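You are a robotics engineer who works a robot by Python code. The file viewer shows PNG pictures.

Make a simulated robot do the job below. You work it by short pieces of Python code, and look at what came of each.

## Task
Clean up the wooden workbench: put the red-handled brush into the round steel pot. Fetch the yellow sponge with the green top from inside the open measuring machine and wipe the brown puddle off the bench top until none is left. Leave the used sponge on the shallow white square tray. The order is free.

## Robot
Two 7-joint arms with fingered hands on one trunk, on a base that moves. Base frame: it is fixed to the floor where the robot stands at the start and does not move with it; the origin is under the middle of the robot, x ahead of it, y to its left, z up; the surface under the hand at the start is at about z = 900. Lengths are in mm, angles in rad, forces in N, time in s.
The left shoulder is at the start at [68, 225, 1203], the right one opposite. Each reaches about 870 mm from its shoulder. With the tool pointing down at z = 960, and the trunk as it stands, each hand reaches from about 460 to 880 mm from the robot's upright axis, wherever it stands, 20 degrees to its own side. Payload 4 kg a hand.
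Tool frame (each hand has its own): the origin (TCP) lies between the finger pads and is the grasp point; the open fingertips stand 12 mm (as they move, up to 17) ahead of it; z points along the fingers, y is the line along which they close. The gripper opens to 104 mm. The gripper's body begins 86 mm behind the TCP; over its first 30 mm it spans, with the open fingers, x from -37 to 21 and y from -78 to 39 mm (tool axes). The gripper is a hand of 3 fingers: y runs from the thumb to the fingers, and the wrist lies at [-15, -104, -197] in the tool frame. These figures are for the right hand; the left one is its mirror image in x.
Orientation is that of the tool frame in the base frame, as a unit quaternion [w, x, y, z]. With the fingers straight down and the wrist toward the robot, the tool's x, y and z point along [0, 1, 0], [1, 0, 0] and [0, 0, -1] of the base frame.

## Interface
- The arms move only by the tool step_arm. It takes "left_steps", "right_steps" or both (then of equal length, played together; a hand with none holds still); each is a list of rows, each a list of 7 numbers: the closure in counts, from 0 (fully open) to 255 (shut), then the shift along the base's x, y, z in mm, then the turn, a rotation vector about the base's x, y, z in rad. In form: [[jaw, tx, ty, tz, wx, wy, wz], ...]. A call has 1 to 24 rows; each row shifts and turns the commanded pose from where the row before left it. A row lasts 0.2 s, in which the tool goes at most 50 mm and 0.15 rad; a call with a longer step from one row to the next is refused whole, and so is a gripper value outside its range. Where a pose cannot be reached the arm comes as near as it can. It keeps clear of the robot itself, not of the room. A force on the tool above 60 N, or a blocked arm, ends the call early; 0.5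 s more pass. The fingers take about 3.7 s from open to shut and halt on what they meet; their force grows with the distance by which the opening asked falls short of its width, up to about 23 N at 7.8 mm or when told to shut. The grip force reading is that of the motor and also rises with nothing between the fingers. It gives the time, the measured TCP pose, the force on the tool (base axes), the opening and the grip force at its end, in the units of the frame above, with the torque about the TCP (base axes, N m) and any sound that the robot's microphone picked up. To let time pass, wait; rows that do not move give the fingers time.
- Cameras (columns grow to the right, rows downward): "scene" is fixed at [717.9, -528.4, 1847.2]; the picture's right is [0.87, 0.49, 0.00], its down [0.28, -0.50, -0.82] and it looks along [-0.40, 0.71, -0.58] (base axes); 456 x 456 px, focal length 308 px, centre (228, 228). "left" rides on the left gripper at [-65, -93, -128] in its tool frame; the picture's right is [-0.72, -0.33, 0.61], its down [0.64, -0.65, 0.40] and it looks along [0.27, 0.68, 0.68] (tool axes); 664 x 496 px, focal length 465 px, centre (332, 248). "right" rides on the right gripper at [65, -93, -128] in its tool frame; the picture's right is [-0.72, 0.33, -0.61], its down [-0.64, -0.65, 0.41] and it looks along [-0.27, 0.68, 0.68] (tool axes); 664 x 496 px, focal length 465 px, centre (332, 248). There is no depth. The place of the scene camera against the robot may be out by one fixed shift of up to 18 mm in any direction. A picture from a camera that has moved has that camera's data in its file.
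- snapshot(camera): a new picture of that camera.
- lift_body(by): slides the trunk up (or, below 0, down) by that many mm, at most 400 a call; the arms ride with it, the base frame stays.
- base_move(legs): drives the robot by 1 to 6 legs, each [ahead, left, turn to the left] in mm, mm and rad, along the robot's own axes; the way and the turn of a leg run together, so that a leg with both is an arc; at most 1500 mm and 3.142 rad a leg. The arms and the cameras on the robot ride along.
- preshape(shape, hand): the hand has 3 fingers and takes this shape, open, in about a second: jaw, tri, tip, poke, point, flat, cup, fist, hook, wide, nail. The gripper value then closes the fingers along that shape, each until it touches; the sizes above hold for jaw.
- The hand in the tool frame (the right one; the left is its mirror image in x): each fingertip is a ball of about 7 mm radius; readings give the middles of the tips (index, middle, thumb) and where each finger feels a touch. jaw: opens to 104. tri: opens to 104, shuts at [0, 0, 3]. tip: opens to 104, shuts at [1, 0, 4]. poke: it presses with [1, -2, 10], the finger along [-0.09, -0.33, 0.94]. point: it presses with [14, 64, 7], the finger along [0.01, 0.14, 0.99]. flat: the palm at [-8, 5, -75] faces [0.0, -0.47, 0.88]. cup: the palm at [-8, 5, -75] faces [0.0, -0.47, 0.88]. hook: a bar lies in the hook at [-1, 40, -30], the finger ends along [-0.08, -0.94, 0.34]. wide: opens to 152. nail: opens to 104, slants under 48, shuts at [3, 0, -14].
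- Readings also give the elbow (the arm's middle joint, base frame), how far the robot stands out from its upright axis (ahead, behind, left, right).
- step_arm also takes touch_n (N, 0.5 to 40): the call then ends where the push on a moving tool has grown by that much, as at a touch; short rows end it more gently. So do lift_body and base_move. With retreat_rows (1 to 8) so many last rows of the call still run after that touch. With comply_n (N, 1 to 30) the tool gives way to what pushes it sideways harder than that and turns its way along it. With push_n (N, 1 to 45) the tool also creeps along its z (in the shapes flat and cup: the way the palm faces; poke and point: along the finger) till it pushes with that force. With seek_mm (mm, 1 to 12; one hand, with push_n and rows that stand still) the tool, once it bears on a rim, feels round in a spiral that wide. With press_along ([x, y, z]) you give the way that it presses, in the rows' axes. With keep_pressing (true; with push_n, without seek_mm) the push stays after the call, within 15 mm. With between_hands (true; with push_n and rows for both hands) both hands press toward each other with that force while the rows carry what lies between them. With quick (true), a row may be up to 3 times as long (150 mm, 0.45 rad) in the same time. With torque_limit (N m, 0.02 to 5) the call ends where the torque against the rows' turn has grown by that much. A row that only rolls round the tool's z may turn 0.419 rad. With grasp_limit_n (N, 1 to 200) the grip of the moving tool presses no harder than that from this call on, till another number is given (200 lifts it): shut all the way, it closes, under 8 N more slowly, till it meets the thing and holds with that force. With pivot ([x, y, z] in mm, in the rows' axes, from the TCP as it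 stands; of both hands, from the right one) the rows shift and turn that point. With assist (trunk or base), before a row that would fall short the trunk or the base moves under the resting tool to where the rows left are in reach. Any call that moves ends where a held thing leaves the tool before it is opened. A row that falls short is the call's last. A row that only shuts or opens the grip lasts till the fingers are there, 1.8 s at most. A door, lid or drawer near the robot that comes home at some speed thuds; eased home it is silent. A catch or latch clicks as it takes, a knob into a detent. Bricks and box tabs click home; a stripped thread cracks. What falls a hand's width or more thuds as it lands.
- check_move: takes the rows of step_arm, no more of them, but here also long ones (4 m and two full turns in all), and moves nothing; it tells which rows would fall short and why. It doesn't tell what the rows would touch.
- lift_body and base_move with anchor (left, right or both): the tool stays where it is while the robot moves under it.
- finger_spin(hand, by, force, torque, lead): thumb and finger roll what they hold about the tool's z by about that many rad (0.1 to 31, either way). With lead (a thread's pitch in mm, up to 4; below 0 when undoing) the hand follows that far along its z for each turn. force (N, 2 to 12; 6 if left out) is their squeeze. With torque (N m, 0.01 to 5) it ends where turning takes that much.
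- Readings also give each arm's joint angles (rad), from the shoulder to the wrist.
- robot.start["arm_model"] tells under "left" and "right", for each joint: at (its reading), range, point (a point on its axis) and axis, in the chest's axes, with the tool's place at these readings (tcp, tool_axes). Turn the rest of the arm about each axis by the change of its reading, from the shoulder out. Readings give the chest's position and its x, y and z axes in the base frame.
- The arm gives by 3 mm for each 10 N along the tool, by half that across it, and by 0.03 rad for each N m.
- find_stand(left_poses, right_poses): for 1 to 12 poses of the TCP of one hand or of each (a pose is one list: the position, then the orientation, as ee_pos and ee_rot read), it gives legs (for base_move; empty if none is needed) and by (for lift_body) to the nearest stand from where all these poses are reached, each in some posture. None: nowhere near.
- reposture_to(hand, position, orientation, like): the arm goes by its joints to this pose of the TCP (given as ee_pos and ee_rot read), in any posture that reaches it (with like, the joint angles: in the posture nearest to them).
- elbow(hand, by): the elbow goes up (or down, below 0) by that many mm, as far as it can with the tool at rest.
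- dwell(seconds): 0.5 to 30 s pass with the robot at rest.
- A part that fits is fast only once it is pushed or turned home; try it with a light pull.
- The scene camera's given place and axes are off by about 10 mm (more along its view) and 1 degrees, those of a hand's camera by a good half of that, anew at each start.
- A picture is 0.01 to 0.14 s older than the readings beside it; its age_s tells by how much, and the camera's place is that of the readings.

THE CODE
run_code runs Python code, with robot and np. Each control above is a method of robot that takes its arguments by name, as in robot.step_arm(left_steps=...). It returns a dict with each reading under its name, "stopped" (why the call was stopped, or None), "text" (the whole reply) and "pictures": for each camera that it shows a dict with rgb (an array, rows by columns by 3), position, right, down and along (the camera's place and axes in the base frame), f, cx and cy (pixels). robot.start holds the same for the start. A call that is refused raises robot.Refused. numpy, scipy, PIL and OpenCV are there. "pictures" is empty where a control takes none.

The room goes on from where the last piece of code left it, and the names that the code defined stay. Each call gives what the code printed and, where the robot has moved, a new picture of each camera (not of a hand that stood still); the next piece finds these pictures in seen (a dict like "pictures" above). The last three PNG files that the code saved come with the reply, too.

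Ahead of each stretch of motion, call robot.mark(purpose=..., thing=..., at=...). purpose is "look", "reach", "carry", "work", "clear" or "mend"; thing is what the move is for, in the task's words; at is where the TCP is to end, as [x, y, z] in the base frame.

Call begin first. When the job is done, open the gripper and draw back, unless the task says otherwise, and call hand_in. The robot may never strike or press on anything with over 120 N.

Request:
begin()

```text
The code runs in /workdir/runs/start0.
time_s: 0.0
left_ee_pos: [345.3, 533.2, 1271.5]
left_ee_rot: [0.0, 0.707, 0.708, -0.001]
left_wrist_force: [-0.1, 0.0, 0.1]
left_wrist_torque: [-0.03, -0.01, 0.01]
left_gripper_width: 103.9
left_finger_force: 0.0
left_shape: jaw
left_fingertips: [[-6.4, 57.3, 3.4], [10.8, 58.9, 3.3], [-0.1, -59.6, 2.1]]
left_joint angles: [-0.12, 1.475, 1.126, 1.772, 1.597, -1.937, 0.101]
left_elbow: [67.5, 546.6, 1195.6]
right_ee_pos: [560.3, 25.9, 1313.1]
right_ee_rot: [0.0, 0.707, 0.707, -0.001]
right_wrist_force: [1.1, -0.2, 0.7]
right_wrist_torque: [0.01, 0.04, -0.04]
right_gripper_width: 103.7
right_finger_force: 0.1
right_shape: jaw
right_fingertips: [[5.6, 58.5, 2.9], [-10.9, 58.5, 3.6], [0.0, -58.8, 1.5]]
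right_joint angles: [1.943, 0.688, -1.021, 1.485, -1.766, 1.763, -1.963]
right_elbow: [367.9, -272.9, 1380.3]
trunk travel left (down, up): [-618.0, 322.0]
robot x, y, heading: [0.6, -3.1, 0.004]
stands out: [636.0, 305.0, 616.0, 341.0]
chest position: [1.6, 2.8, 1201.3]
chest axes: [[1.0, 0.0, -0.002], [0.0, 1.0, -0.0021], [0.002, 0.0021, 1.0]]
at 0 s; pictures: scene, right, left
```

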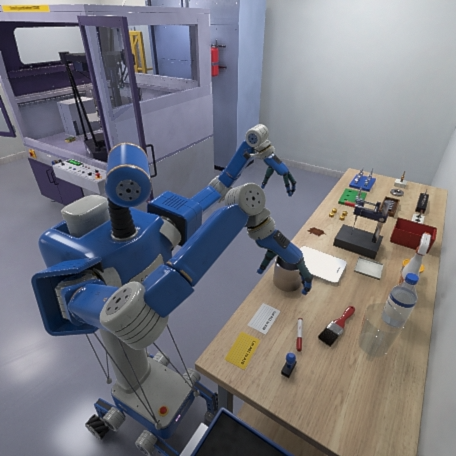

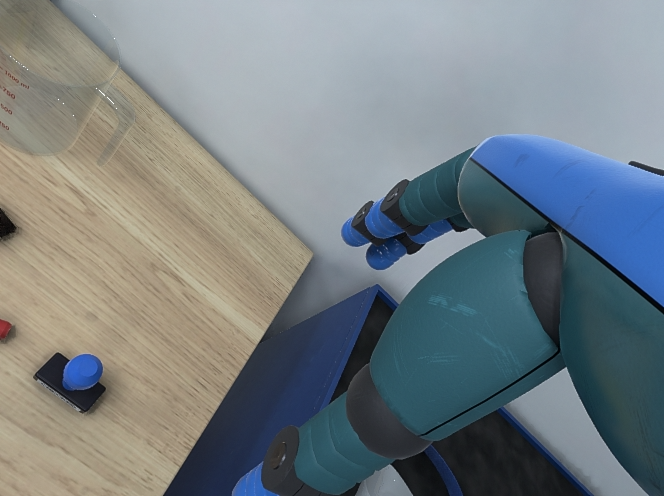

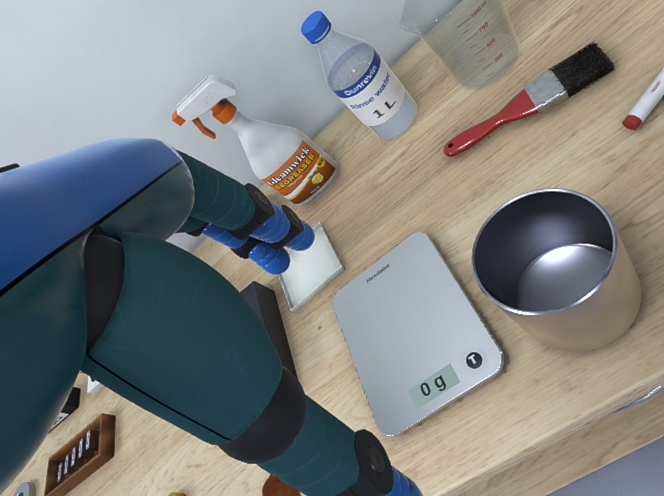

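```python
import numpy as np, cv2
from PIL import Image
S=robot.start
print(S.keys())
for k,p in S['pictures'].items():
    print(k,{a:b for a,b in p.items() if a!='rgb'})
print(S['arm_model'])
def save(p,name,scale=1,crop=None):
    im=p['rgb'] if isinstance(p,dict) else p
    im=np.asarray(im).astype(np.uint8)
    if crop: im=im[crop[1]:crop[3],crop[0]:crop[2]]
    Image.fromarray(cv2.resize(im,None,fx=scale,fy=scale,interpolation=cv2.INTER_CUBIC)).save(name)
P0=S['pictures']
save(P0['scene'],'s0.png',3)
save(P0['scene'],'s0a.png',5,(0,0,230,230))
save(P0['scene'],'s0b.png',5,(190,160,456,410))
```

```text
dict_keys(['stopped', 'text', 'time_s', 'left_ee_pos', 'left_ee_rot', 'left_wrist_force', 'left_wrist_torque', 'left_gripper_width', 'left_finger_force', 'left_shape', 'left_fingertips', 'left_joint angles', 'left_elbow', 'right_ee_pos', 'right_ee_rot', 'right_wrist_force', 'right_wrist_torque', 'right_gripper_width', 'right_finger_force', 'right_shape', 'right_fingertips', 'right_joint angles', 'right_elbow', 'trunk travel left (down, up)', 'robot x, y, heading', 'stands out', 'chest position', 'chest axes', 'pictures', 'arm_model'])
scene {'position': array([ 717.9, -528.4, 1847.2]), 'right': array([0.871 , 0.4913, 0.    ]), 'down': array([ 0.2842, -0.5039, -0.8157]), 'along': array([-0.4007,  0.7104, -0.5785]), 'f': 308.2, 'cx': 228.0, 'cy': 228.0, 'age_s': 0.043}
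right {'position': array([ 467. ,   91.6, 1441.5]), 'right': array([ 0.327 , -0.7185,  0.6139]), 'down': array([-0.6534, -0.6413, -0.4023]), 'along': array([ 0.6828, -0.2697, -0.6791]), 'f': 465.0, 'cx': 332.0, 'cy': 248.0, 'age_s': 0.024}
left {'position': array([ 252.4,  468.5, 1399.2]), 'right': array([-0.3263, -0.7199, -0.6126]), 'down': array([-0.6536,  0.64  , -0.404 ]), 'along': array([ 0.6829,  0.2686, -0.6793]), 'f': 465.0, 'cx': 332.0, 'cy': 248.0, 'age_s': 0.039}
{'left': {'at': [-0.12008, 1.47428, 1.12644, 1.77116, 1.59663, -1.93732, 0.10193], 'range': [[-1.15192, 2.96706], [-0.40143, 2.56563], [-2.56563, 2.56563], [0.03491, 2.51327], [-2.86234, 2.86234], [-2.00713, 2.00713], [-3.00197, 3.00197]], 'point': [[67.6, 152.5, 1.3], [65.1, 222.4, 1.6], [60.7, 317.9, -7.2], [66.1, 543.8, -2.4], [121.5, 563.6, 86.7], [235.4, 542.3, 270.8], [268.7, 542.4, 227.0]], 'axis': [[0.0006, -0.9547, -0.2975], [0.993, 0.0356, -0.1123], [0.046, -0.9947, 0.0916], [0.85, -0.0092, -0.5267], [-0.5235, 0.0979, -0.8464], [-0.0813, -0.9946, -0.0648], [-0.6042, -0.0025, 0.7968]], 'slides': [False, False, False, False, False, False, False], 'tcp': [340.5, 527.8, 73.9], 'tool_axes': [[0.0002, 1.0, 0.0033], [1.0, -0.0002, 0.003], [0.003, 0.0033, -1.0]]}, 'right': {'at': [1.94273, 0.68853, -1.02154, 1.48562, -1.76592, 1.76278, -1.9628], 'range': [[-1.15192, 2.96706], [-0.40143, 2.56563], [-2.56563, 2.56563], [0.03491, 2.51327], [-2.86234, 2.86234], [-2.00713, 2.00713], [-3.00197, 3.00197]], 'point': [[67.6, -157.5, 0.7], [86.8, -219.3, 27.5], [169.5, -244.6, 69.2], [365.8, -275.6, 176.9], [410.0, -193.1, 228.1], [450.0, 4.0, 311.1], [483.2, 4.2, 267.3]], 'axis': [[-0.0006, -0.956, 0.2935], [0.3652, -0.2734, -0.8899], [0.8613, -0.2634, 0.4344], [-0.4959, -0.2498, 0.8317], [0.1835, 0.906, 0.3815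], [-0.7365, 0.3838, -0.557], [0.6041, 0.0027, -0.7969]], 'slides': [False, False, False, False, False, False, False], 'tcp': [555.0, 19.8, 114.2], 'tool_axes': [[-0.0001, 1.0, 0.0033], [1.0, 0.0001, 0.0029], [0.0029, 0.0033, -1.0]]}}
at 0 s; pictures: s0.png, s0a.png, s0b.png
```

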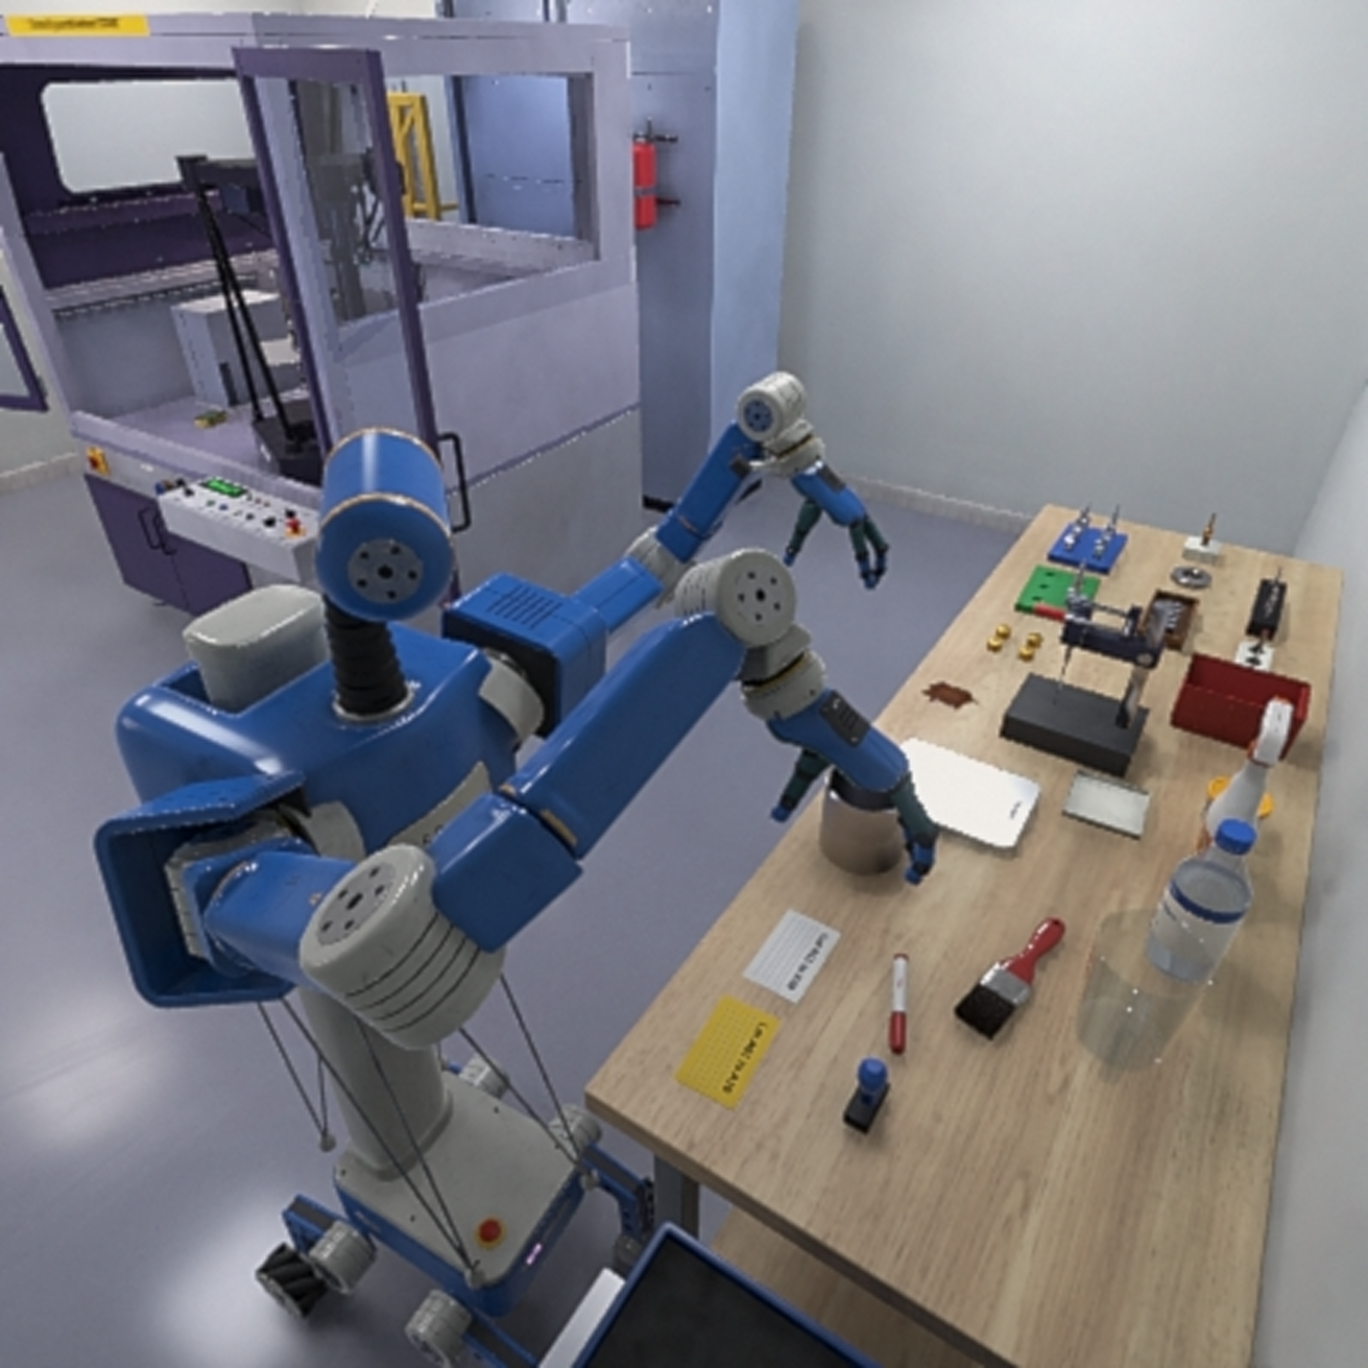

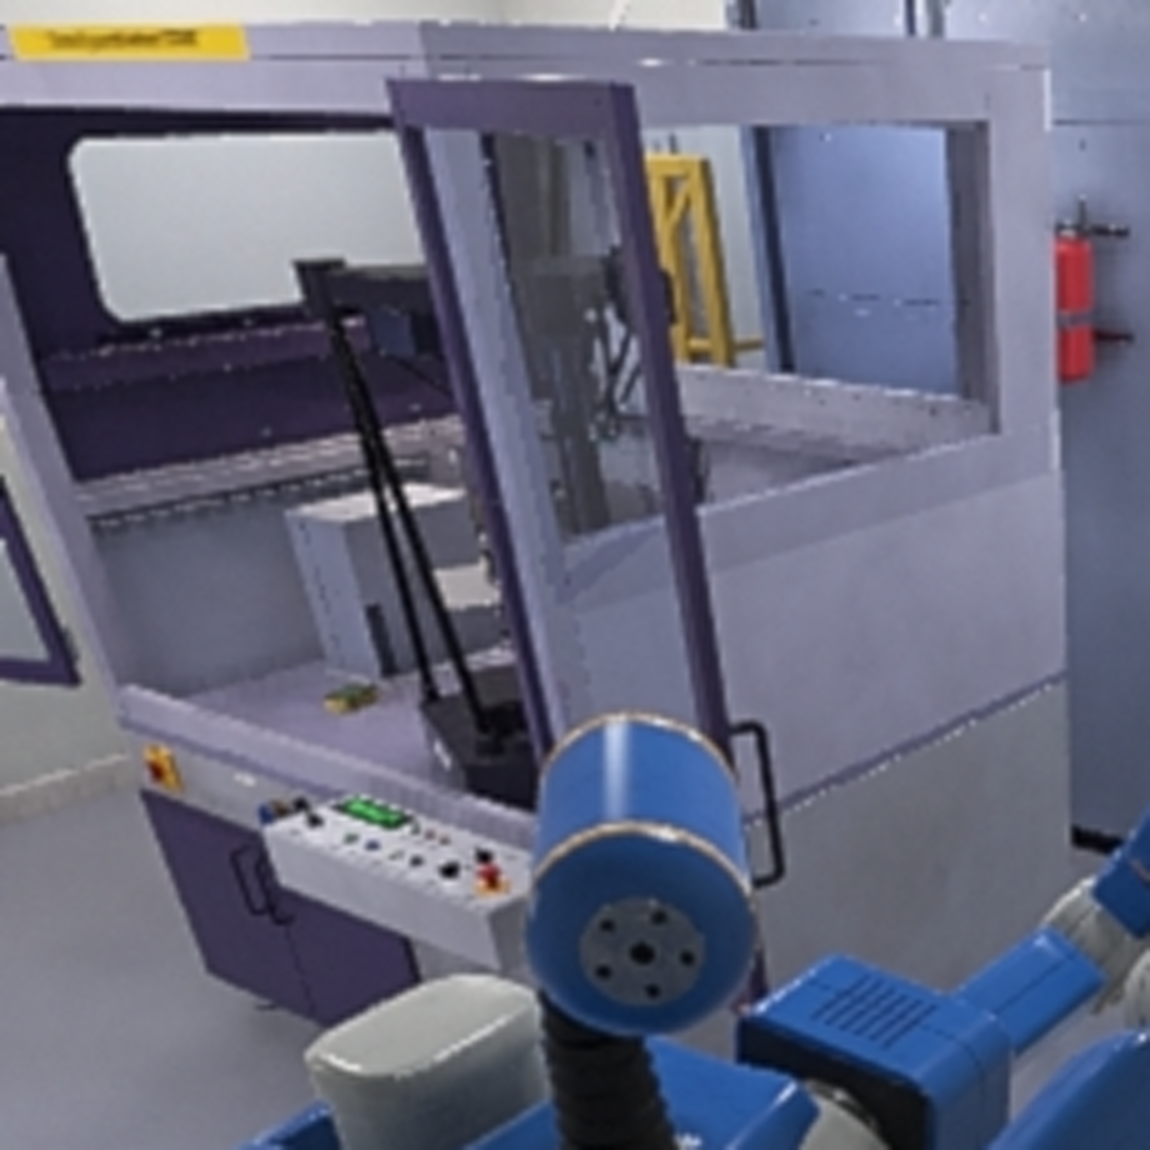

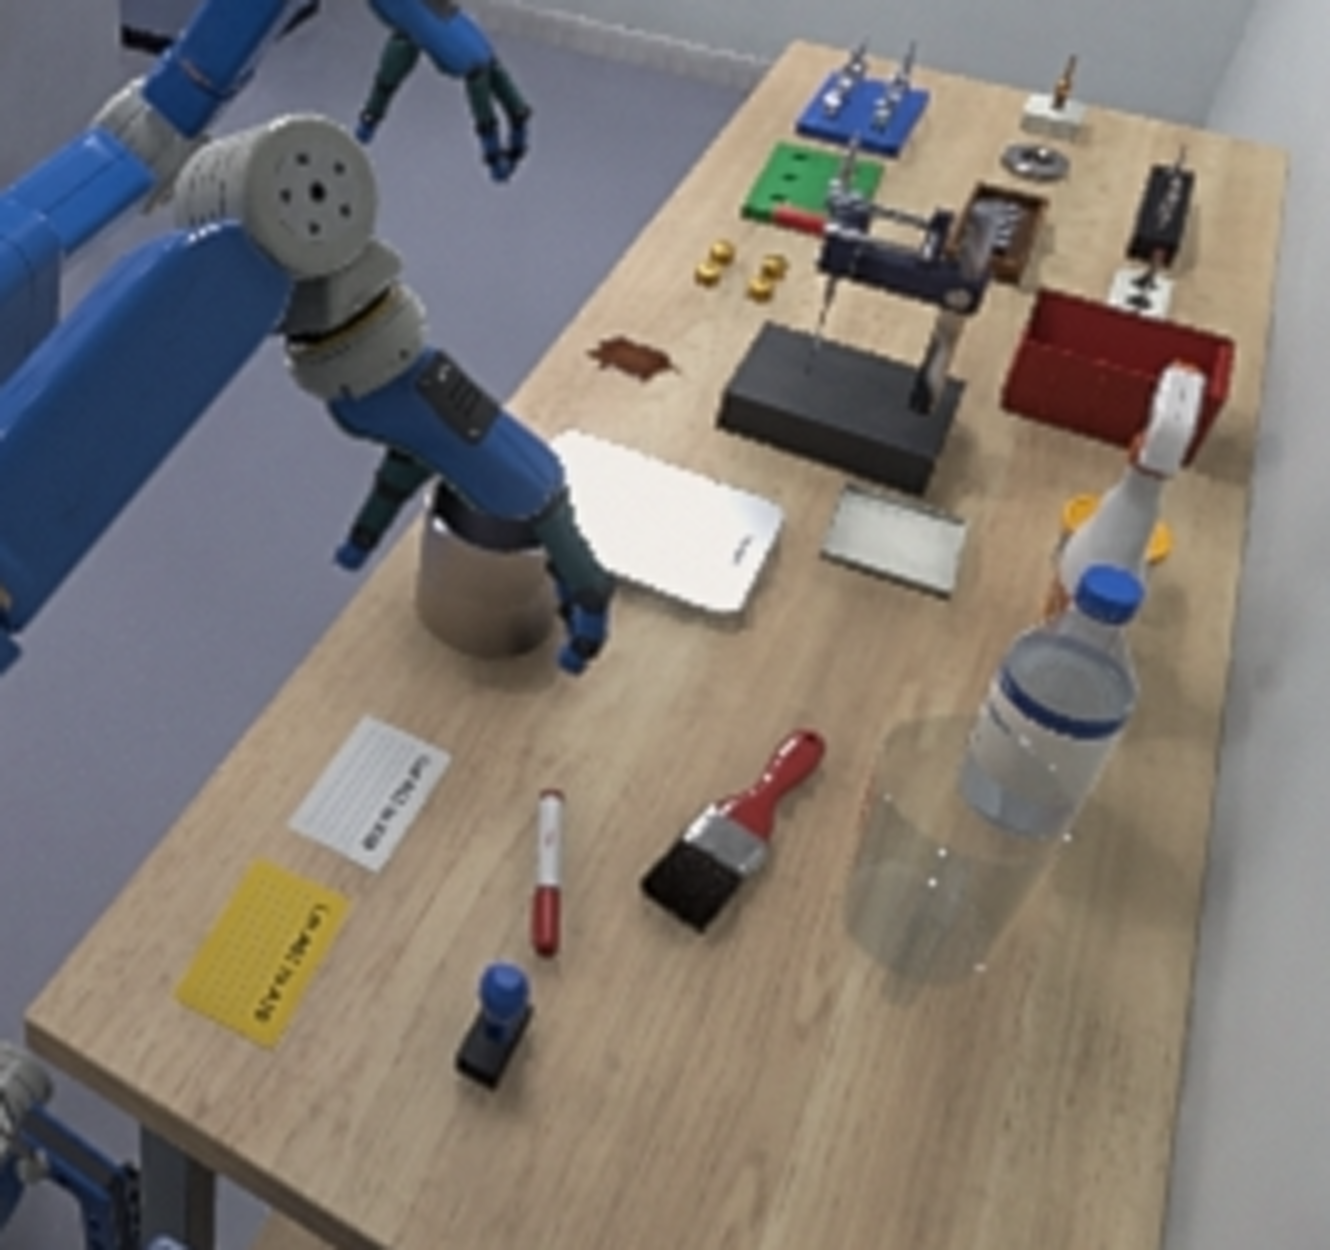

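```python
def ray(p,u,v):
    d=np.array(p['along'])+np.array(p['right'])*(u-p['cx'])/p['f']+np.array(p['down'])*(v-p['cy'])/p['f']
    return np.array(p['position'],float),d/np.linalg.norm(d)
def onz(p,u,v,z=900):
    o,d=ray(p,u,v); return o+d*(z-o[2])/d[2]
def proj(p,X):
    r=np.array(X,float)-p['position']; a=r@p['along']
    return np.array([p['cx']+p['f']*(r@p['right'])/a,p['cy']+p['f']*(r@p['down'])/a])
def tri(*obs):
    A=np.zeros((3,3));b=np.zeros(3)
    for p,u,v in obs:
        o,d=ray(p,u,v);M=np.eye(3)-np.outer(d,d);A+=M;b+=M@o
    X=np.linalg.solve(A,b)
    return X,[np.round(proj(p,X)-[u,v],1) for p,u,v in obs]
np.set_printoptions(precision=3,suppress=True)
save(P0['left'],'l0a.png',3,(330,0,664,370))
save(P0['left'],'l0b.png',3,(150,180,530,496))
save(P0['right'],'r0.png',2)
```

```text
at 0 s; pictures: l0a.png, l0b.png, r0.png
```

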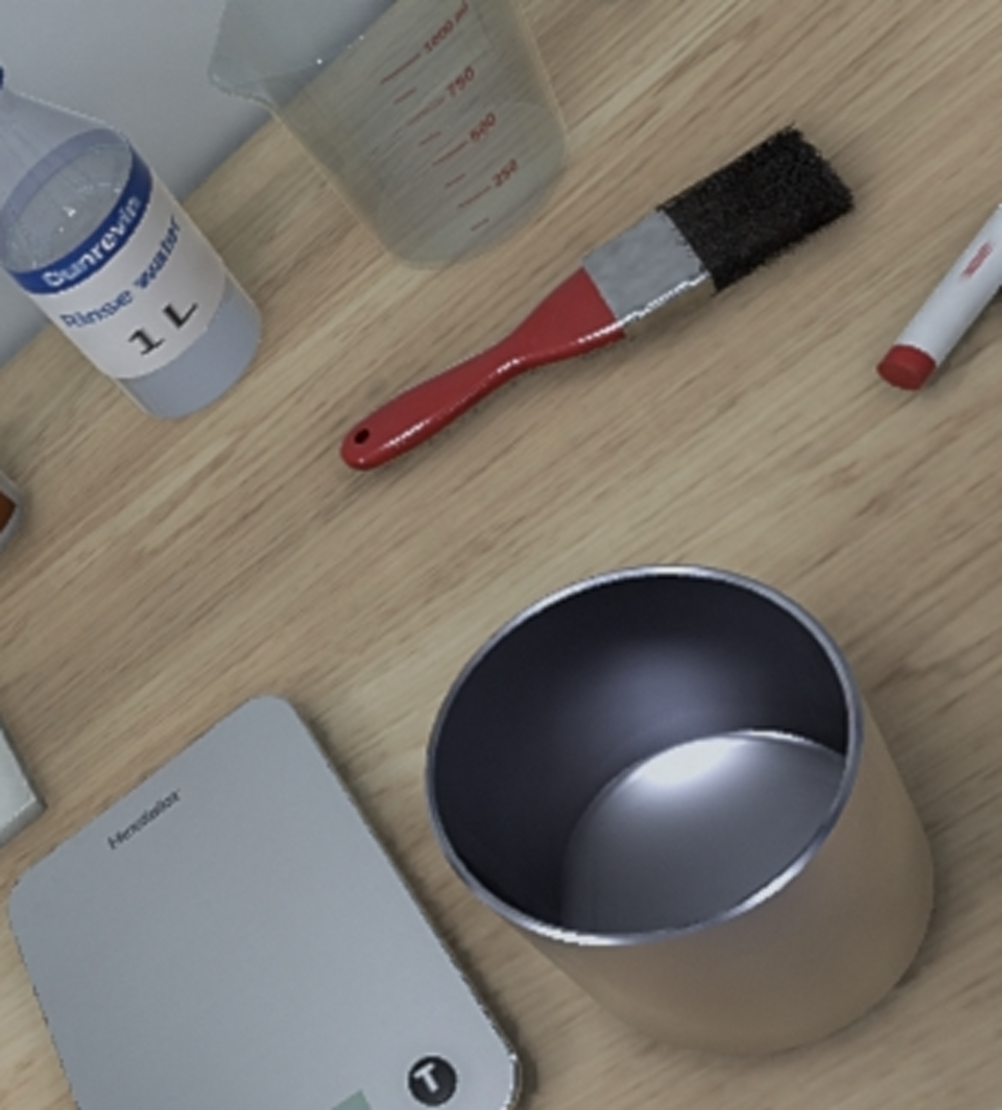

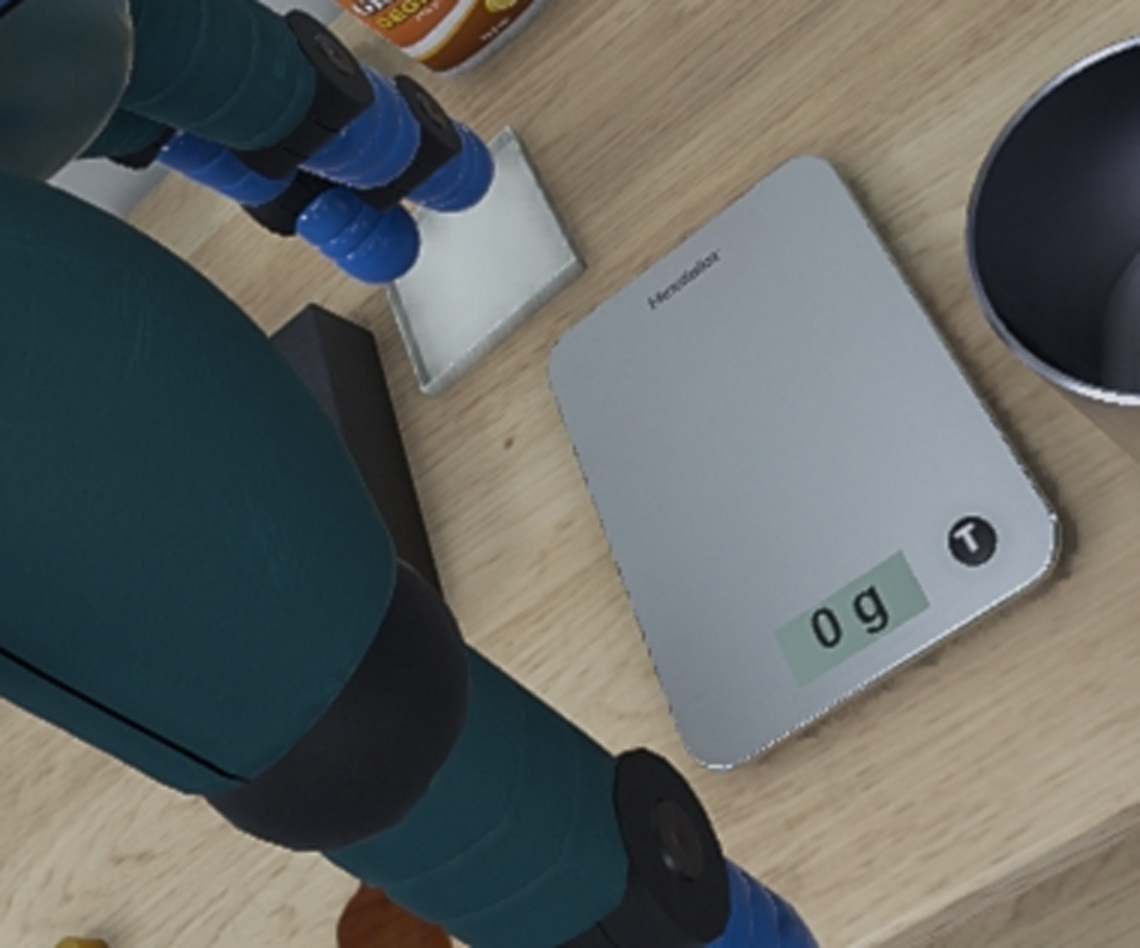

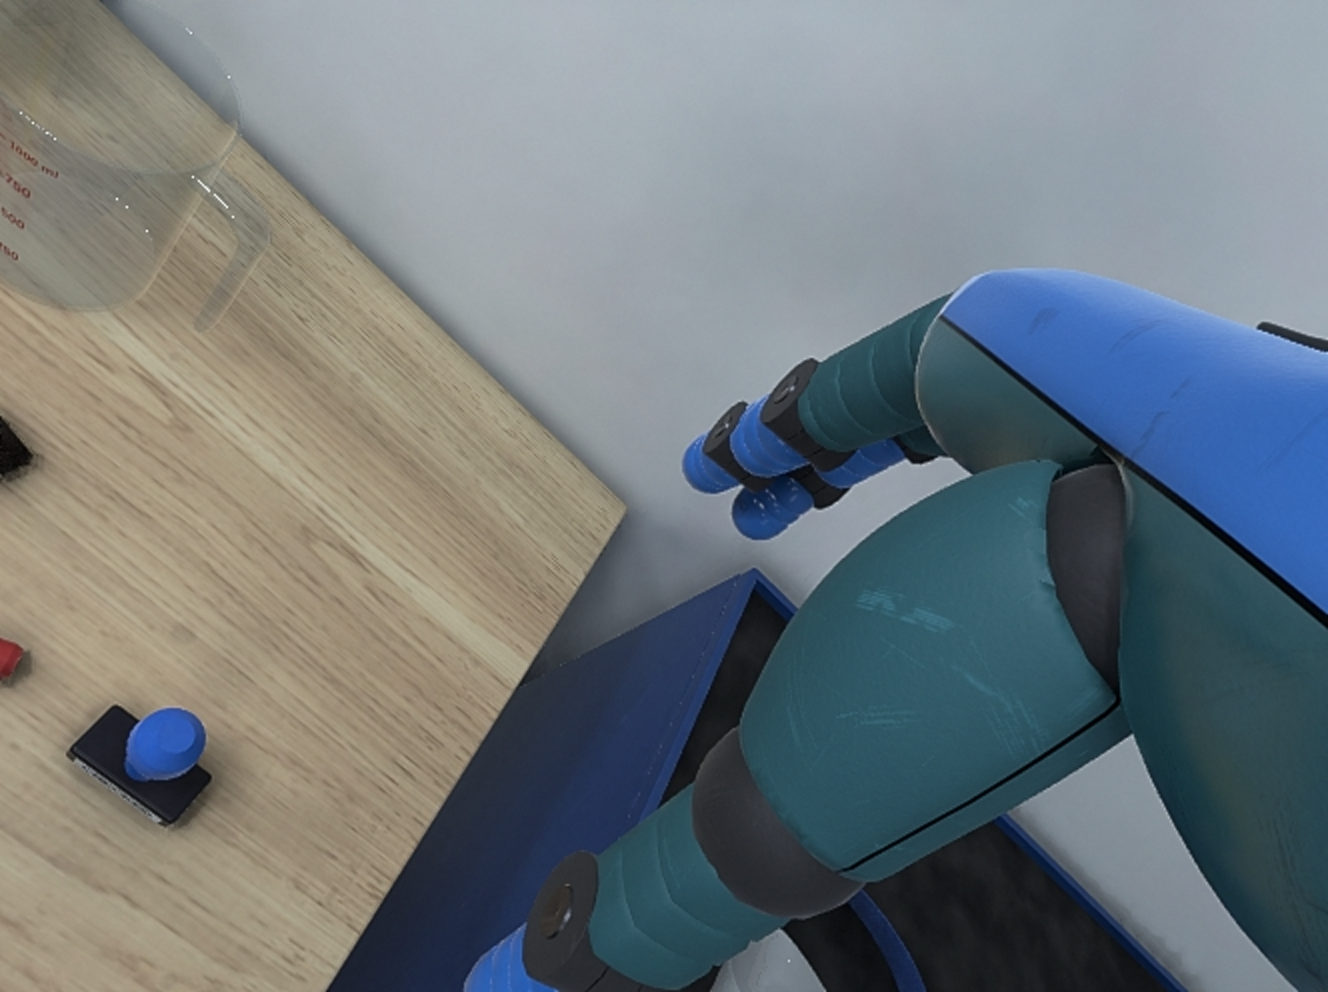

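```python
sc,L0,R0=P0['scene'],P0['left'],P0['right']
def sb(U,V): return (sc,190+U/5,160+V/5)
def sa(U,V): return (sc,U/5,V/5)
def la(U,V): return (L0,330+U/3,V/3)
def lb(U,V): return (L0,150+U/3,180+V/3)
def r0(U,V): return (R0,U/2,V/2)
pairs={'handle end':(sb(813,733),la(348,458)),
'bristle far':(sb(703,925),la(795,128)),
'bristle near':(sb(644,880),la(853,192)),
'marker end':(sb(552,793),la(903,368)),
'tray near right':(sb(824,548),lb(584,262)),
'tray far right':(sb(950,592),lb(510,127)),
'tray near left':(sb(848,484),lb(424,388)),
'stamp top':(sb(504,980),r0(176,736)),
'marker cap':(sb(546,952),r0(20,660)),
'bottle cap':(sb(1113,585),(L0,314,23)),
}
for k,v in pairs.items():
    print(k,tri(*v),[onz(*a,905).round() for a in v])
print('bench corners',[onz(*a).round() for a in [sb(25,1015),sb(795,42),sb(1288,150),sb(1160,1240),r0(627,510),r0(330,990),r0(100,0),(L0,664,385),(L0,450,496)]])
print('puddle',[onz(*a).round() for a in [sb(632,357),sb(588,355),sb(680,370),sb(610,336),sb(645,380)]])
print('puddle L',onz(*lb(338,930)),onz(*lb(365,885)),onz(*lb(450,940)))
for z in (700,800,850,900,950,1000):
    print('sponge',z,onz(*sa(350,697),z).round())
print('floor pts',[onz(*a,0).round() for a in [sa(1070,850),sa(265,1008),sa(210,972),sa(0,820),sa(140,785)]])
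```

```text
handle end (array([752.23 , 437.244, 883.214]), [array([ 1.8, -1. ]), array([5.4, 1.3])]) [array([747., 407., 905.]), array([740., 443., 905.])]
bristle far (array([719.23 , 213.039, 889.286]), [array([ 1.6, -0.6]), array([5.1, 0.6])]) [array([715., 196., 905.]), array([711., 223., 905.])]
bristle near (array([671.889, 226.287, 890.552]), [array([ 1.2, -0.4]), array([4. , 0.5])]) [array([669., 211., 905.]), array([665., 235., 905.])]
marker end (array([590.558, 271.361, 887.562]), [array([ 1.6, -0.4]), array([6.3, 1. ])]) [array([588., 252., 905.]), array([585., 281., 905.])]
tray near right (array([715.287, 663.735, 881.816]), [array([ 1. , -0.8]), array([3.7, 1. ])]) [array([712., 627., 905.]), array([701., 660., 905.])]
tray far right (array([824.828, 662.893, 883.959]), [array([ 1.7, -1.5]), array([5.5, 1.3])]) [array([818., 623., 905.]), array([813., 663., 905.])]
tray near left (array([718.917, 776.209, 880.45 ]), [array([ 1.6, -1.5]), array([6.1, 1.4])]) [array([715., 728., 905.]), array([707., 771., 905.])]
stamp top (array([617.34 ,  63.93 , 946.827]), [array([ 1. , -0.1]), array([-0.6,  3.6])]) [array([610.,  89., 905.]), array([633.,  63., 905.])]
marker cap (array([627.613, 144.711, 877.151]), [array([ 1. , -0.2]), array([-0.7,  3.5])]) [array([627., 123., 905.]), array([623., 144., 905.])]
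bottle cap (array([ 896.649,  456.67 , 1100.222]), [array([ 1.3, -1.4]), array([4.5, 1.3])]) [array([939., 702., 905.]), array([1339.,  454.,  905.])]
bench corners [array([344., -86., 900.]), array([ 462., 1724.,  900.]), array([1084., 1696.,  900.]), array([999., 123., 900.]), array([ 971., -100.,  900.]), array([573., -80., 900.]), array([1006.,  420.,  900.]), array([356., 446., 900.]), array([372., 672., 900.])]
puddle [array([480., 835., 900.]), array([439., 816., 900.]), array([530., 837., 900.]), array([448., 861., 900.]), array([503., 802., 900.])]
puddle L [497.18  911.916 900.   ] [506.791 890.913 900.   ] [464.056 853.518 900.   ]
sponge 700 [-2380.  1484.   700.]
sponge 800 [-2110.  1308.   800.]
sponge 850 [-1975.  1221.   850.]
sponge 900 [-1840.  1133.   900.]
sponge 950 [-1705.  1045.   950.]
sponge 1000 [-1570.   958.  1000.]
floor pts [array([-1428.,  2874.,    -0.]), array([-2622.,  1195.,     0.]), array([-2894.,  1241.,     0.]), array([-4267.,  1511.,     0.]), array([-4160.,  1872.,     0.])]
at 0 s; pictures: none, as the robot has not moved
```

```python
from scipy.spatial.transform import Rotation as Rot
def q2R(q): return Rot.from_quat([q[1],q[2],q[3],q[0]]).as_matrix()
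def R2q(R):
    q=Rot.from_matrix(R).as_quat(); return [q[3],q[0],q[1],q[2]]
def tips(r,h):
    R=q2R(r[h+'_ee_rot']); return [np.array(r[h+'_ee_pos'])+R@np.array(t) for t in r[h+'_fingertips']]
def show(p,name,scale=2,crop=None,pts=(),rad=None,grid=0,lines=()):
    im=np.asarray(p['rgb']).astype(np.uint8)
    if crop is None: crop=(0,0,im.shape[1],im.shape[0])
    im=cv2.resize(im[crop[1]:crop[3],crop[0]:crop[2]],None,fx=scale,fy=scale,interpolation=cv2.INTER_CUBIC).copy()
    f=lambda X: tuple(np.round((proj(p,X)-crop[:2])*scale-0.5).astype(int).tolist())
    for X in pts:
        a=(np.array(X)-p['position'])@p['along']
        if a<=0: continue
        cv2.circle(im,f(X),2,(255,0,255),-1)
        if rad: cv2.circle(im,f(X),int(rad*p['f']/a*scale),(255,255,0),1)
    for ln in lines:
        for A,B in zip(ln[:-1],ln[1:]):
            if min((np.array(A)-p['position'])@p['along'],(np.array(B)-p['position'])@p['along'])<=1: continue
            cv2.line(im,f(A),f(B),(0,255,0),1,cv2.LINE_AA)
    Image.fromarray(im).save(name)
show(sc,'a.png',8,(230,140,340,310),tips(S,'left')+tips(S,'right'),7)
show(L0,'b.png',4,(200,180,460,496),tips(S,'left'),7)
show(R0,'c.png',4,(200,180,460,496),tips(S,'right'),7)
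```

```text
at 0 s; pictures: a.png, b.png, c.png
```

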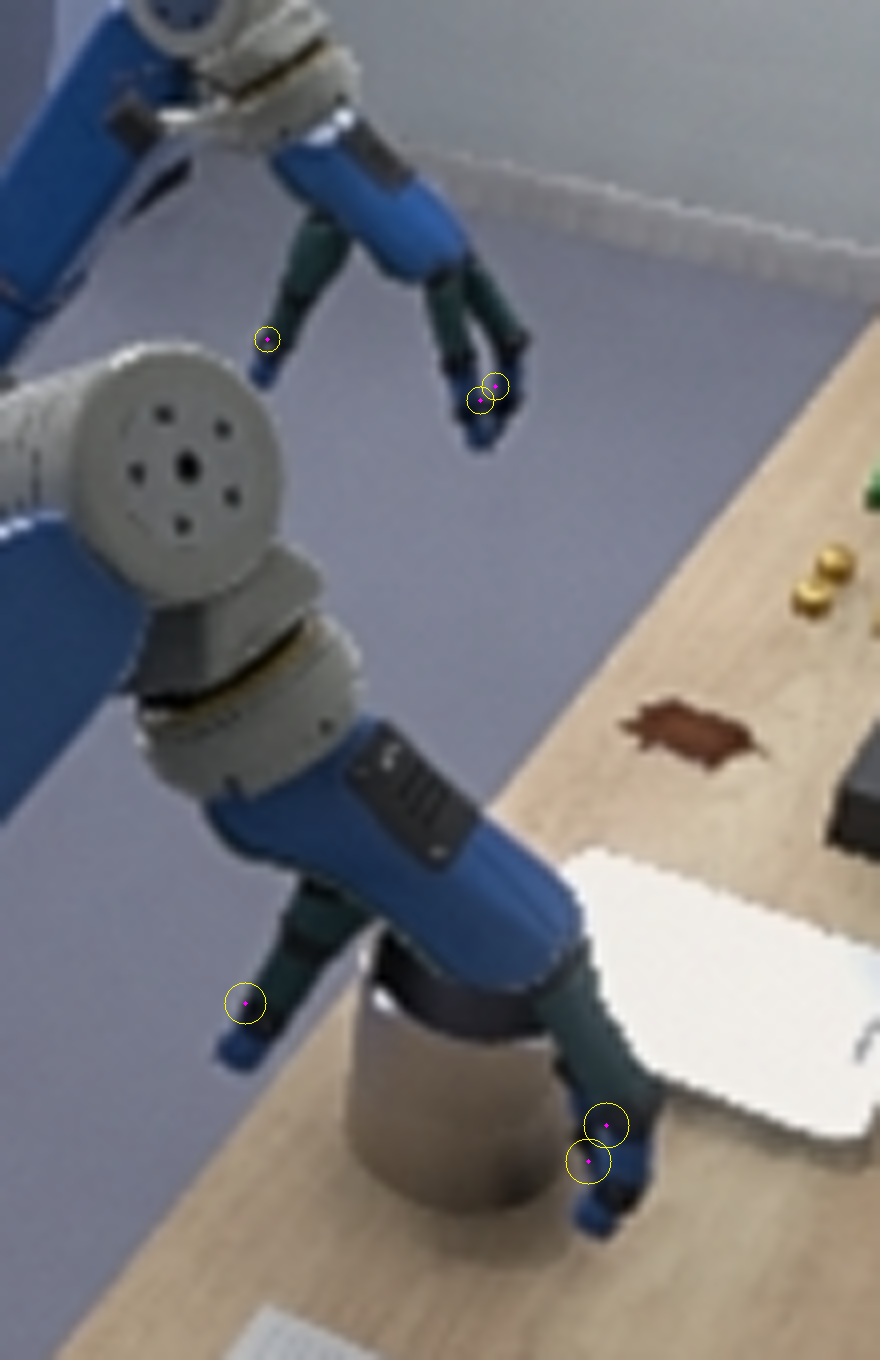

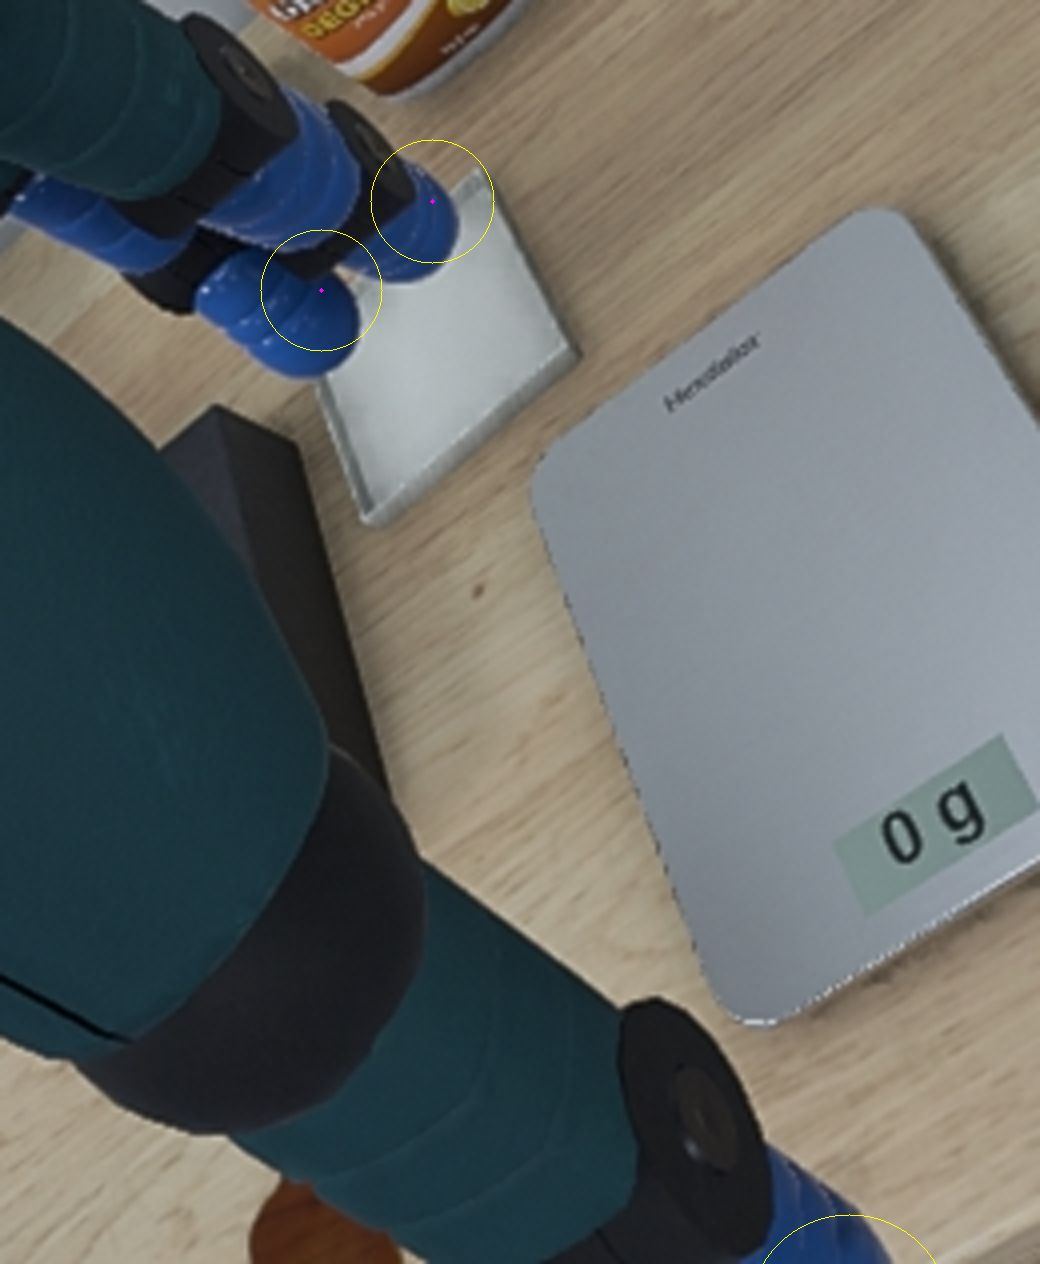

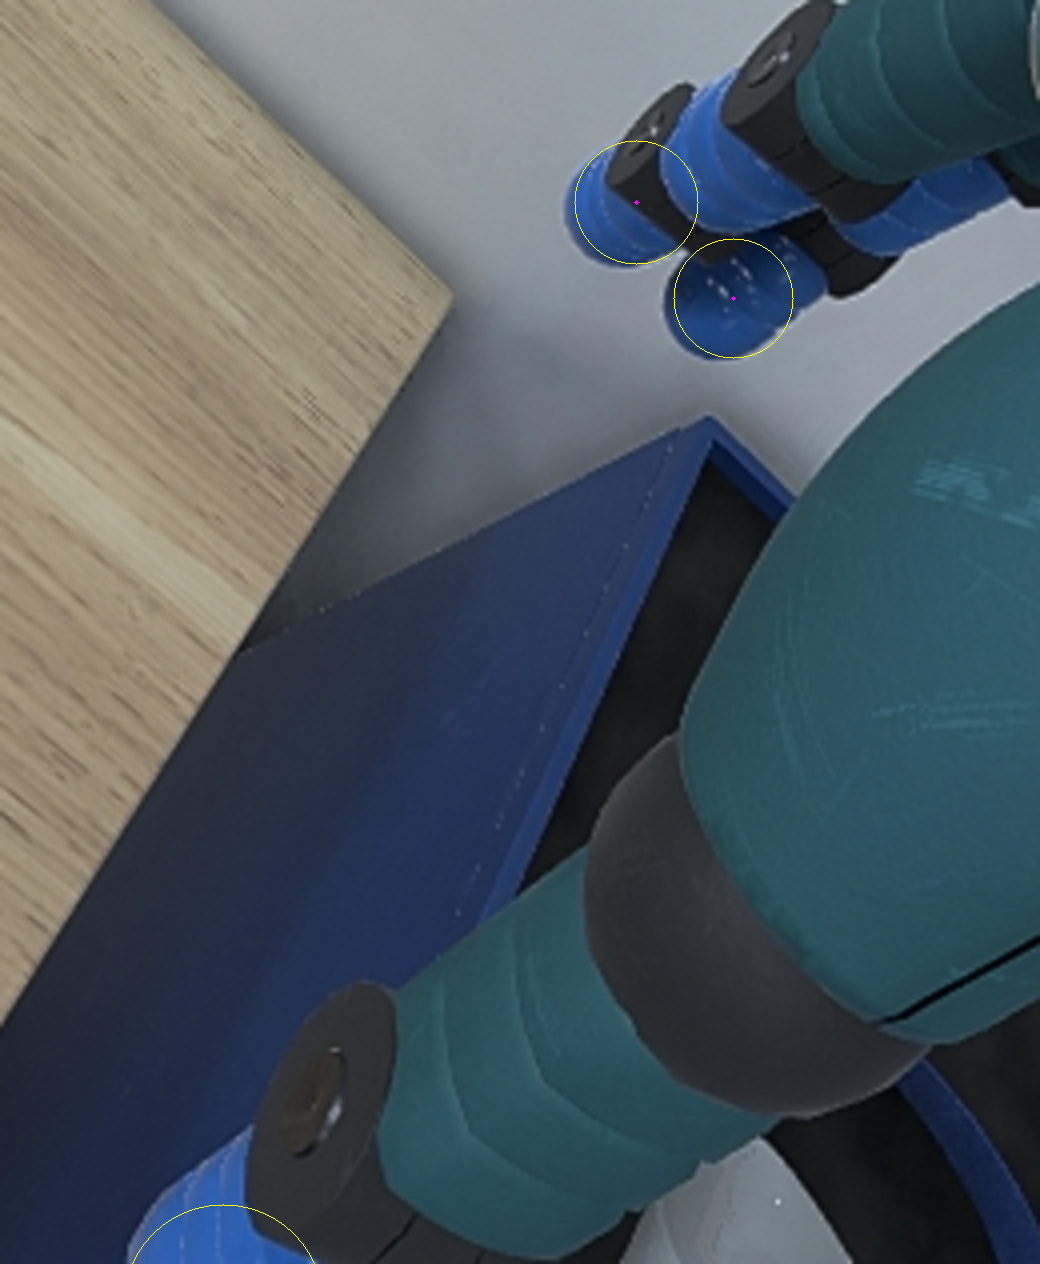

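```python
from scipy.optimize import least_squares
CORR={'scene':np.zeros(6),'left':np.zeros(6),'right':np.zeros(6)}
def tag(ps):
    for k,p in ps.items(): p['cam']=k
    return ps
tag(P0)
def cor(p,c=None):
    if p.get('done'): return p
    c=CORR[p['cam']] if c is None else c
    M=np.array([p['right'],p['down'],p['along']],float).T
    U,_,Vt=np.linalg.svd(M);M=U@Vt
    M2=M@Rot.from_rotvec(c[3:]).as_matrix()
    q=dict(p);q['position']=np.array(p['position'])+M@c[:3];q['right'],q['down'],q['along']=M2.T;q['done']=True
    return q
tl,tr=tips(S,'left'),tips(S,'right')
def A8(U,V): return (sc,230+U/8,140+V/8)
KNOWN=[(tl[2],A8(263,373),0.7),(tl[0],A8(481,433),0.7),(tr[2],A8(240,1049),0.8),(tr[1],A8(595,1216),0.8),
(tl[0],(L0,200+399/4,180+223/4),2),(tl[1],(L0,200+301/4,180+319/4),2),(tr[0],(R0,200+625/4,180+206/4),2),(tr[1],(R0,200+724/4,180+301/4),2)]
FREE=dict(pairs)
FREE['scale corner']=(sb(783,512),lb(549,368))
ZP={'handle end':(907,4),'marker end':(909,3),'marker cap':(909,3),'bristle far':(910,5),'tray near right':(912,5)}
def ba(verbose=True):
    names=list(FREE);cams=list(CORR)
    x0=np.concatenate([CORR[c] for c in cams]+[tri(*[(cor(p),u,v) for p,u,v in FREE[n]])[0] for n in names])
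    def res(x):
        C={c:x[6*i:6*i+6] for i,c in enumerate(cams)};r=[];cache={}
        def cp(p):
            if id(p) not in cache: cache[id(p)]=cor(p,C[p['cam']])
            return cache[id(p)]
        r+=list(C['scene']/np.array([10,10,13,.012,.012,.012]))
        for c in('left','right'): r+=list(C[c]/np.array([3.5,3.5,5,.007,.007,.007]))
        for X,(p,u,v),s in KNOWN: r+=list((proj(cp(p),X)-[u,v])/s)
        for i,n in enumerate(names):
            X=x[18+3*i:21+3*i]
            for p,u,v in FREE[n]: r+=list((proj(cp(p),X)-[u,v])/(0.7 if p['cam']=='scene' else 1.2))
            if n in ZP: r.append((X[2]-ZP[n][0])/ZP[n][1])
        return np.array(r)
    s=least_squares(res,x0,x_scale='jac',loss='soft_l1')
    for i,c in enumerate(cams): CORR[c]=s.x[6*i:6*i+6]
    PT={n:s.x[18+3*i:21+3*i] for i,n in enumerate(names)}
    if verbose:
        print('cost',s.cost,CORR)
        for n in names: print(n,PT[n].round(1),[np.round(proj(cor(p),PT[n])-[u,v],1).tolist() for p,u,v in FREE[n]])
        print([np.round(proj(cor(p),X)-[u,v],1).tolist() for X,(p,u,v),s in KNOWN])
    return PT
PT=ba()
def oz(a,z=900): return onz(cor(a[0]),a[1],a[2],z).round(1)
print('bench corners',[oz(a) for a in [sb(25,1015),sb(795,42),sb(1288,150),sb(1160,1240),r0(627,510),r0(330,990),r0(100,0),(L0,664,385),(L0,450,496)]])
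print('puddle',[oz(a) for a in [sb(632,357),sb(588,355),sb(680,370),sb(610,336),sb(645,380)]])
print('puddle L',oz(lb(338,930)),oz(lb(365,885)),oz(lb(450,940)))
```

```text
cost 5.747372866361771 {'scene': array([-0.126, -4.342, 14.037,  0.01 ,  0.003, -0.004]), 'left': array([ 2.751, -1.788, -1.676,  0.005,  0.001, -0.001]), 'right': array([ 1.143, -0.393, -2.218, -0.001, -0.001, -0.   ])}
handle end [739.8 435.9 906.6] [[0.2, -0.2], [0.3, 0.1]]
bristle far [707.8 218.1 910.3] [[0.1, -0.0], [0.1, 0.1]]
bristle near [660.8 230.8 911.6] [[-0.5, 0.2], [-0.4, -0.1]]
marker end [582.4 275.8 909.7] [[0.5, -0.0], [0.3, 0.2]]
tray near right [701.3 653.2 908.3] [[-1.0, 0.2], [-0.8, -0.4]]
tray far right [811.1 654.9 908.1] [[0.1, -0.2], [0.2, 0.1]]
tray near left [707.5 764.  906.5] [[0.1, -0.1], [0.2, 0.0]]
stamp top [610.6  67.1 975.2] [[0.1, -0.0], [-0.0, 0.1]]
marker cap [620.4 144.1 909.6] [[-0.0, 0.2], [-0.1, -0.0]]
bottle cap [ 883.3  454.5 1114.7] [[-0.3, 0.4], [-0.5, -0.1]]
scale corner [663.1 693.8 906.3] [[0.3, -0.3], [0.3, 0.1]]
[[0.2, -0.2], [-0.2, 0.2], [0.3, 0.1], [-0.4, -0.3], [1.7, 0.9], [-1.1, -1.2], [0.5, -0.1], [-0.2, -0.1]]
bench corners [array([336.2, -62.6, 900. ]), array([ 448.3, 1800.6,  900. ]), array([1085.1, 1770.5,  900. ]), array([992.9, 148. , 900. ]), array([ 970.5, -100. ,  900. ]), array([572. , -80.2, 900. ]), array([1006. ,  421.7,  900. ]), array([356.8, 440.2, 900. ]), array([372.9, 666.1, 900. ])]
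puddle [array([469.3, 875. , 900. ]), array([427.7, 855.3, 900. ]), array([519.7, 876.8, 900. ]), array([437.4, 901.8, 900. ]), array([492.8, 841. , 900. ])]
puddle L [498.6 905.7 900. ] [508.2 884.8 900. ] [465.4 847.5 900. ]
at 0 s; pictures: none, as the robot has not moved
```

```python
rim=[(427,770),(660,565),(862,715),(620,946),(495,637),(783,597),(822,842),(477,892)]
def circ(P):
    A=np.c_[2*P[:,:2],np.ones(len(P))];b=(P[:,:2]**2).sum(1);s=np.linalg.lstsq(A,b,rcond=None)[0]
    r=np.sqrt(s[2]+s[0]**2+s[1]**2);return s[:2],r,np.std(np.linalg.norm(P[:,:2]-s[:2],axis=1))
for h in (1000,1010,1020,1030,1040,1050):
    print(h,circ(np.array([oz(la(*a),h) for a in rim])))
def ring(c,r,z): return [np.array([c[0]+r*np.cos(t),c[1]+r*np.sin(t),z]) for t in np.linspace(0,2*np.pi,60)]
c,r,_=circ(np.array([oz(la(*a),1025) for a in rim]))
show(cor(L0),'a.png',4,(440,160,664,380),lines=[ring(c,r,1025),ring(c,r,900)])
show(cor(sc),'b.png',12,(255,235,325,305),lines=[ring(c,r,1025),ring(c,r,900)])
for n,a,z in [('hole',(361,437),912),('ferrule h far',(583,265),915),('ferrule h near',(620,322),915),('ferrule b far',(662,208),915),('ferrule b near',(708,275),915),('br far',(795,128),915),('br near',(853,190),915),('neck far',(505,338),910),('neck near',(520,375),905),('belly far',(410,392),910),('belly near',(430,440),905)]:
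    print(n,oz(la(*a),z))
save(sc,'c.png',16,(305,295,370,355))
```

```text
1000 (array([478.078, 442.35 ]), np.float64(61.86655665343161), np.float64(0.4053165600655391))
1010 (array([472.415, 442.936]), np.float64(60.30488204775039), np.float64(0.3802380400888637))
1020 (array([466.773, 443.498]), np.float64(58.75983805959799), np.float64(0.3737730877184252))
1030 (array([461.083, 444.061]), np.float64(57.206553751329395), np.float64(0.37278854851606297))
1040 (array([455.403, 444.626]), np.float64(55.66969198594561), np.float64(0.34387174867263726))
1050 (array([449.725, 445.2  ]), np.float64(54.11073196350492), np.float64(0.33855274494228776))
hole [739.7 425.8 912. ]
ferrule h far [725.1 309.8 915. ]
ferrule h near [685.5 320.1 915. ]
ferrule b far [719.5 273.1 915. ]
ferrule b near [673.6 286.1 915. ]
br far [703.7 220.5 915. ]
br near [658.3 231.7 915. ]
neck far [728. 352. 910.]
neck near [709.5 359.1 905. ]
belly far [742.5 396.2 910. ]
belly near [715.6 405.  905. ]
at 0 s; pictures: a.png, b.png, c.png
```

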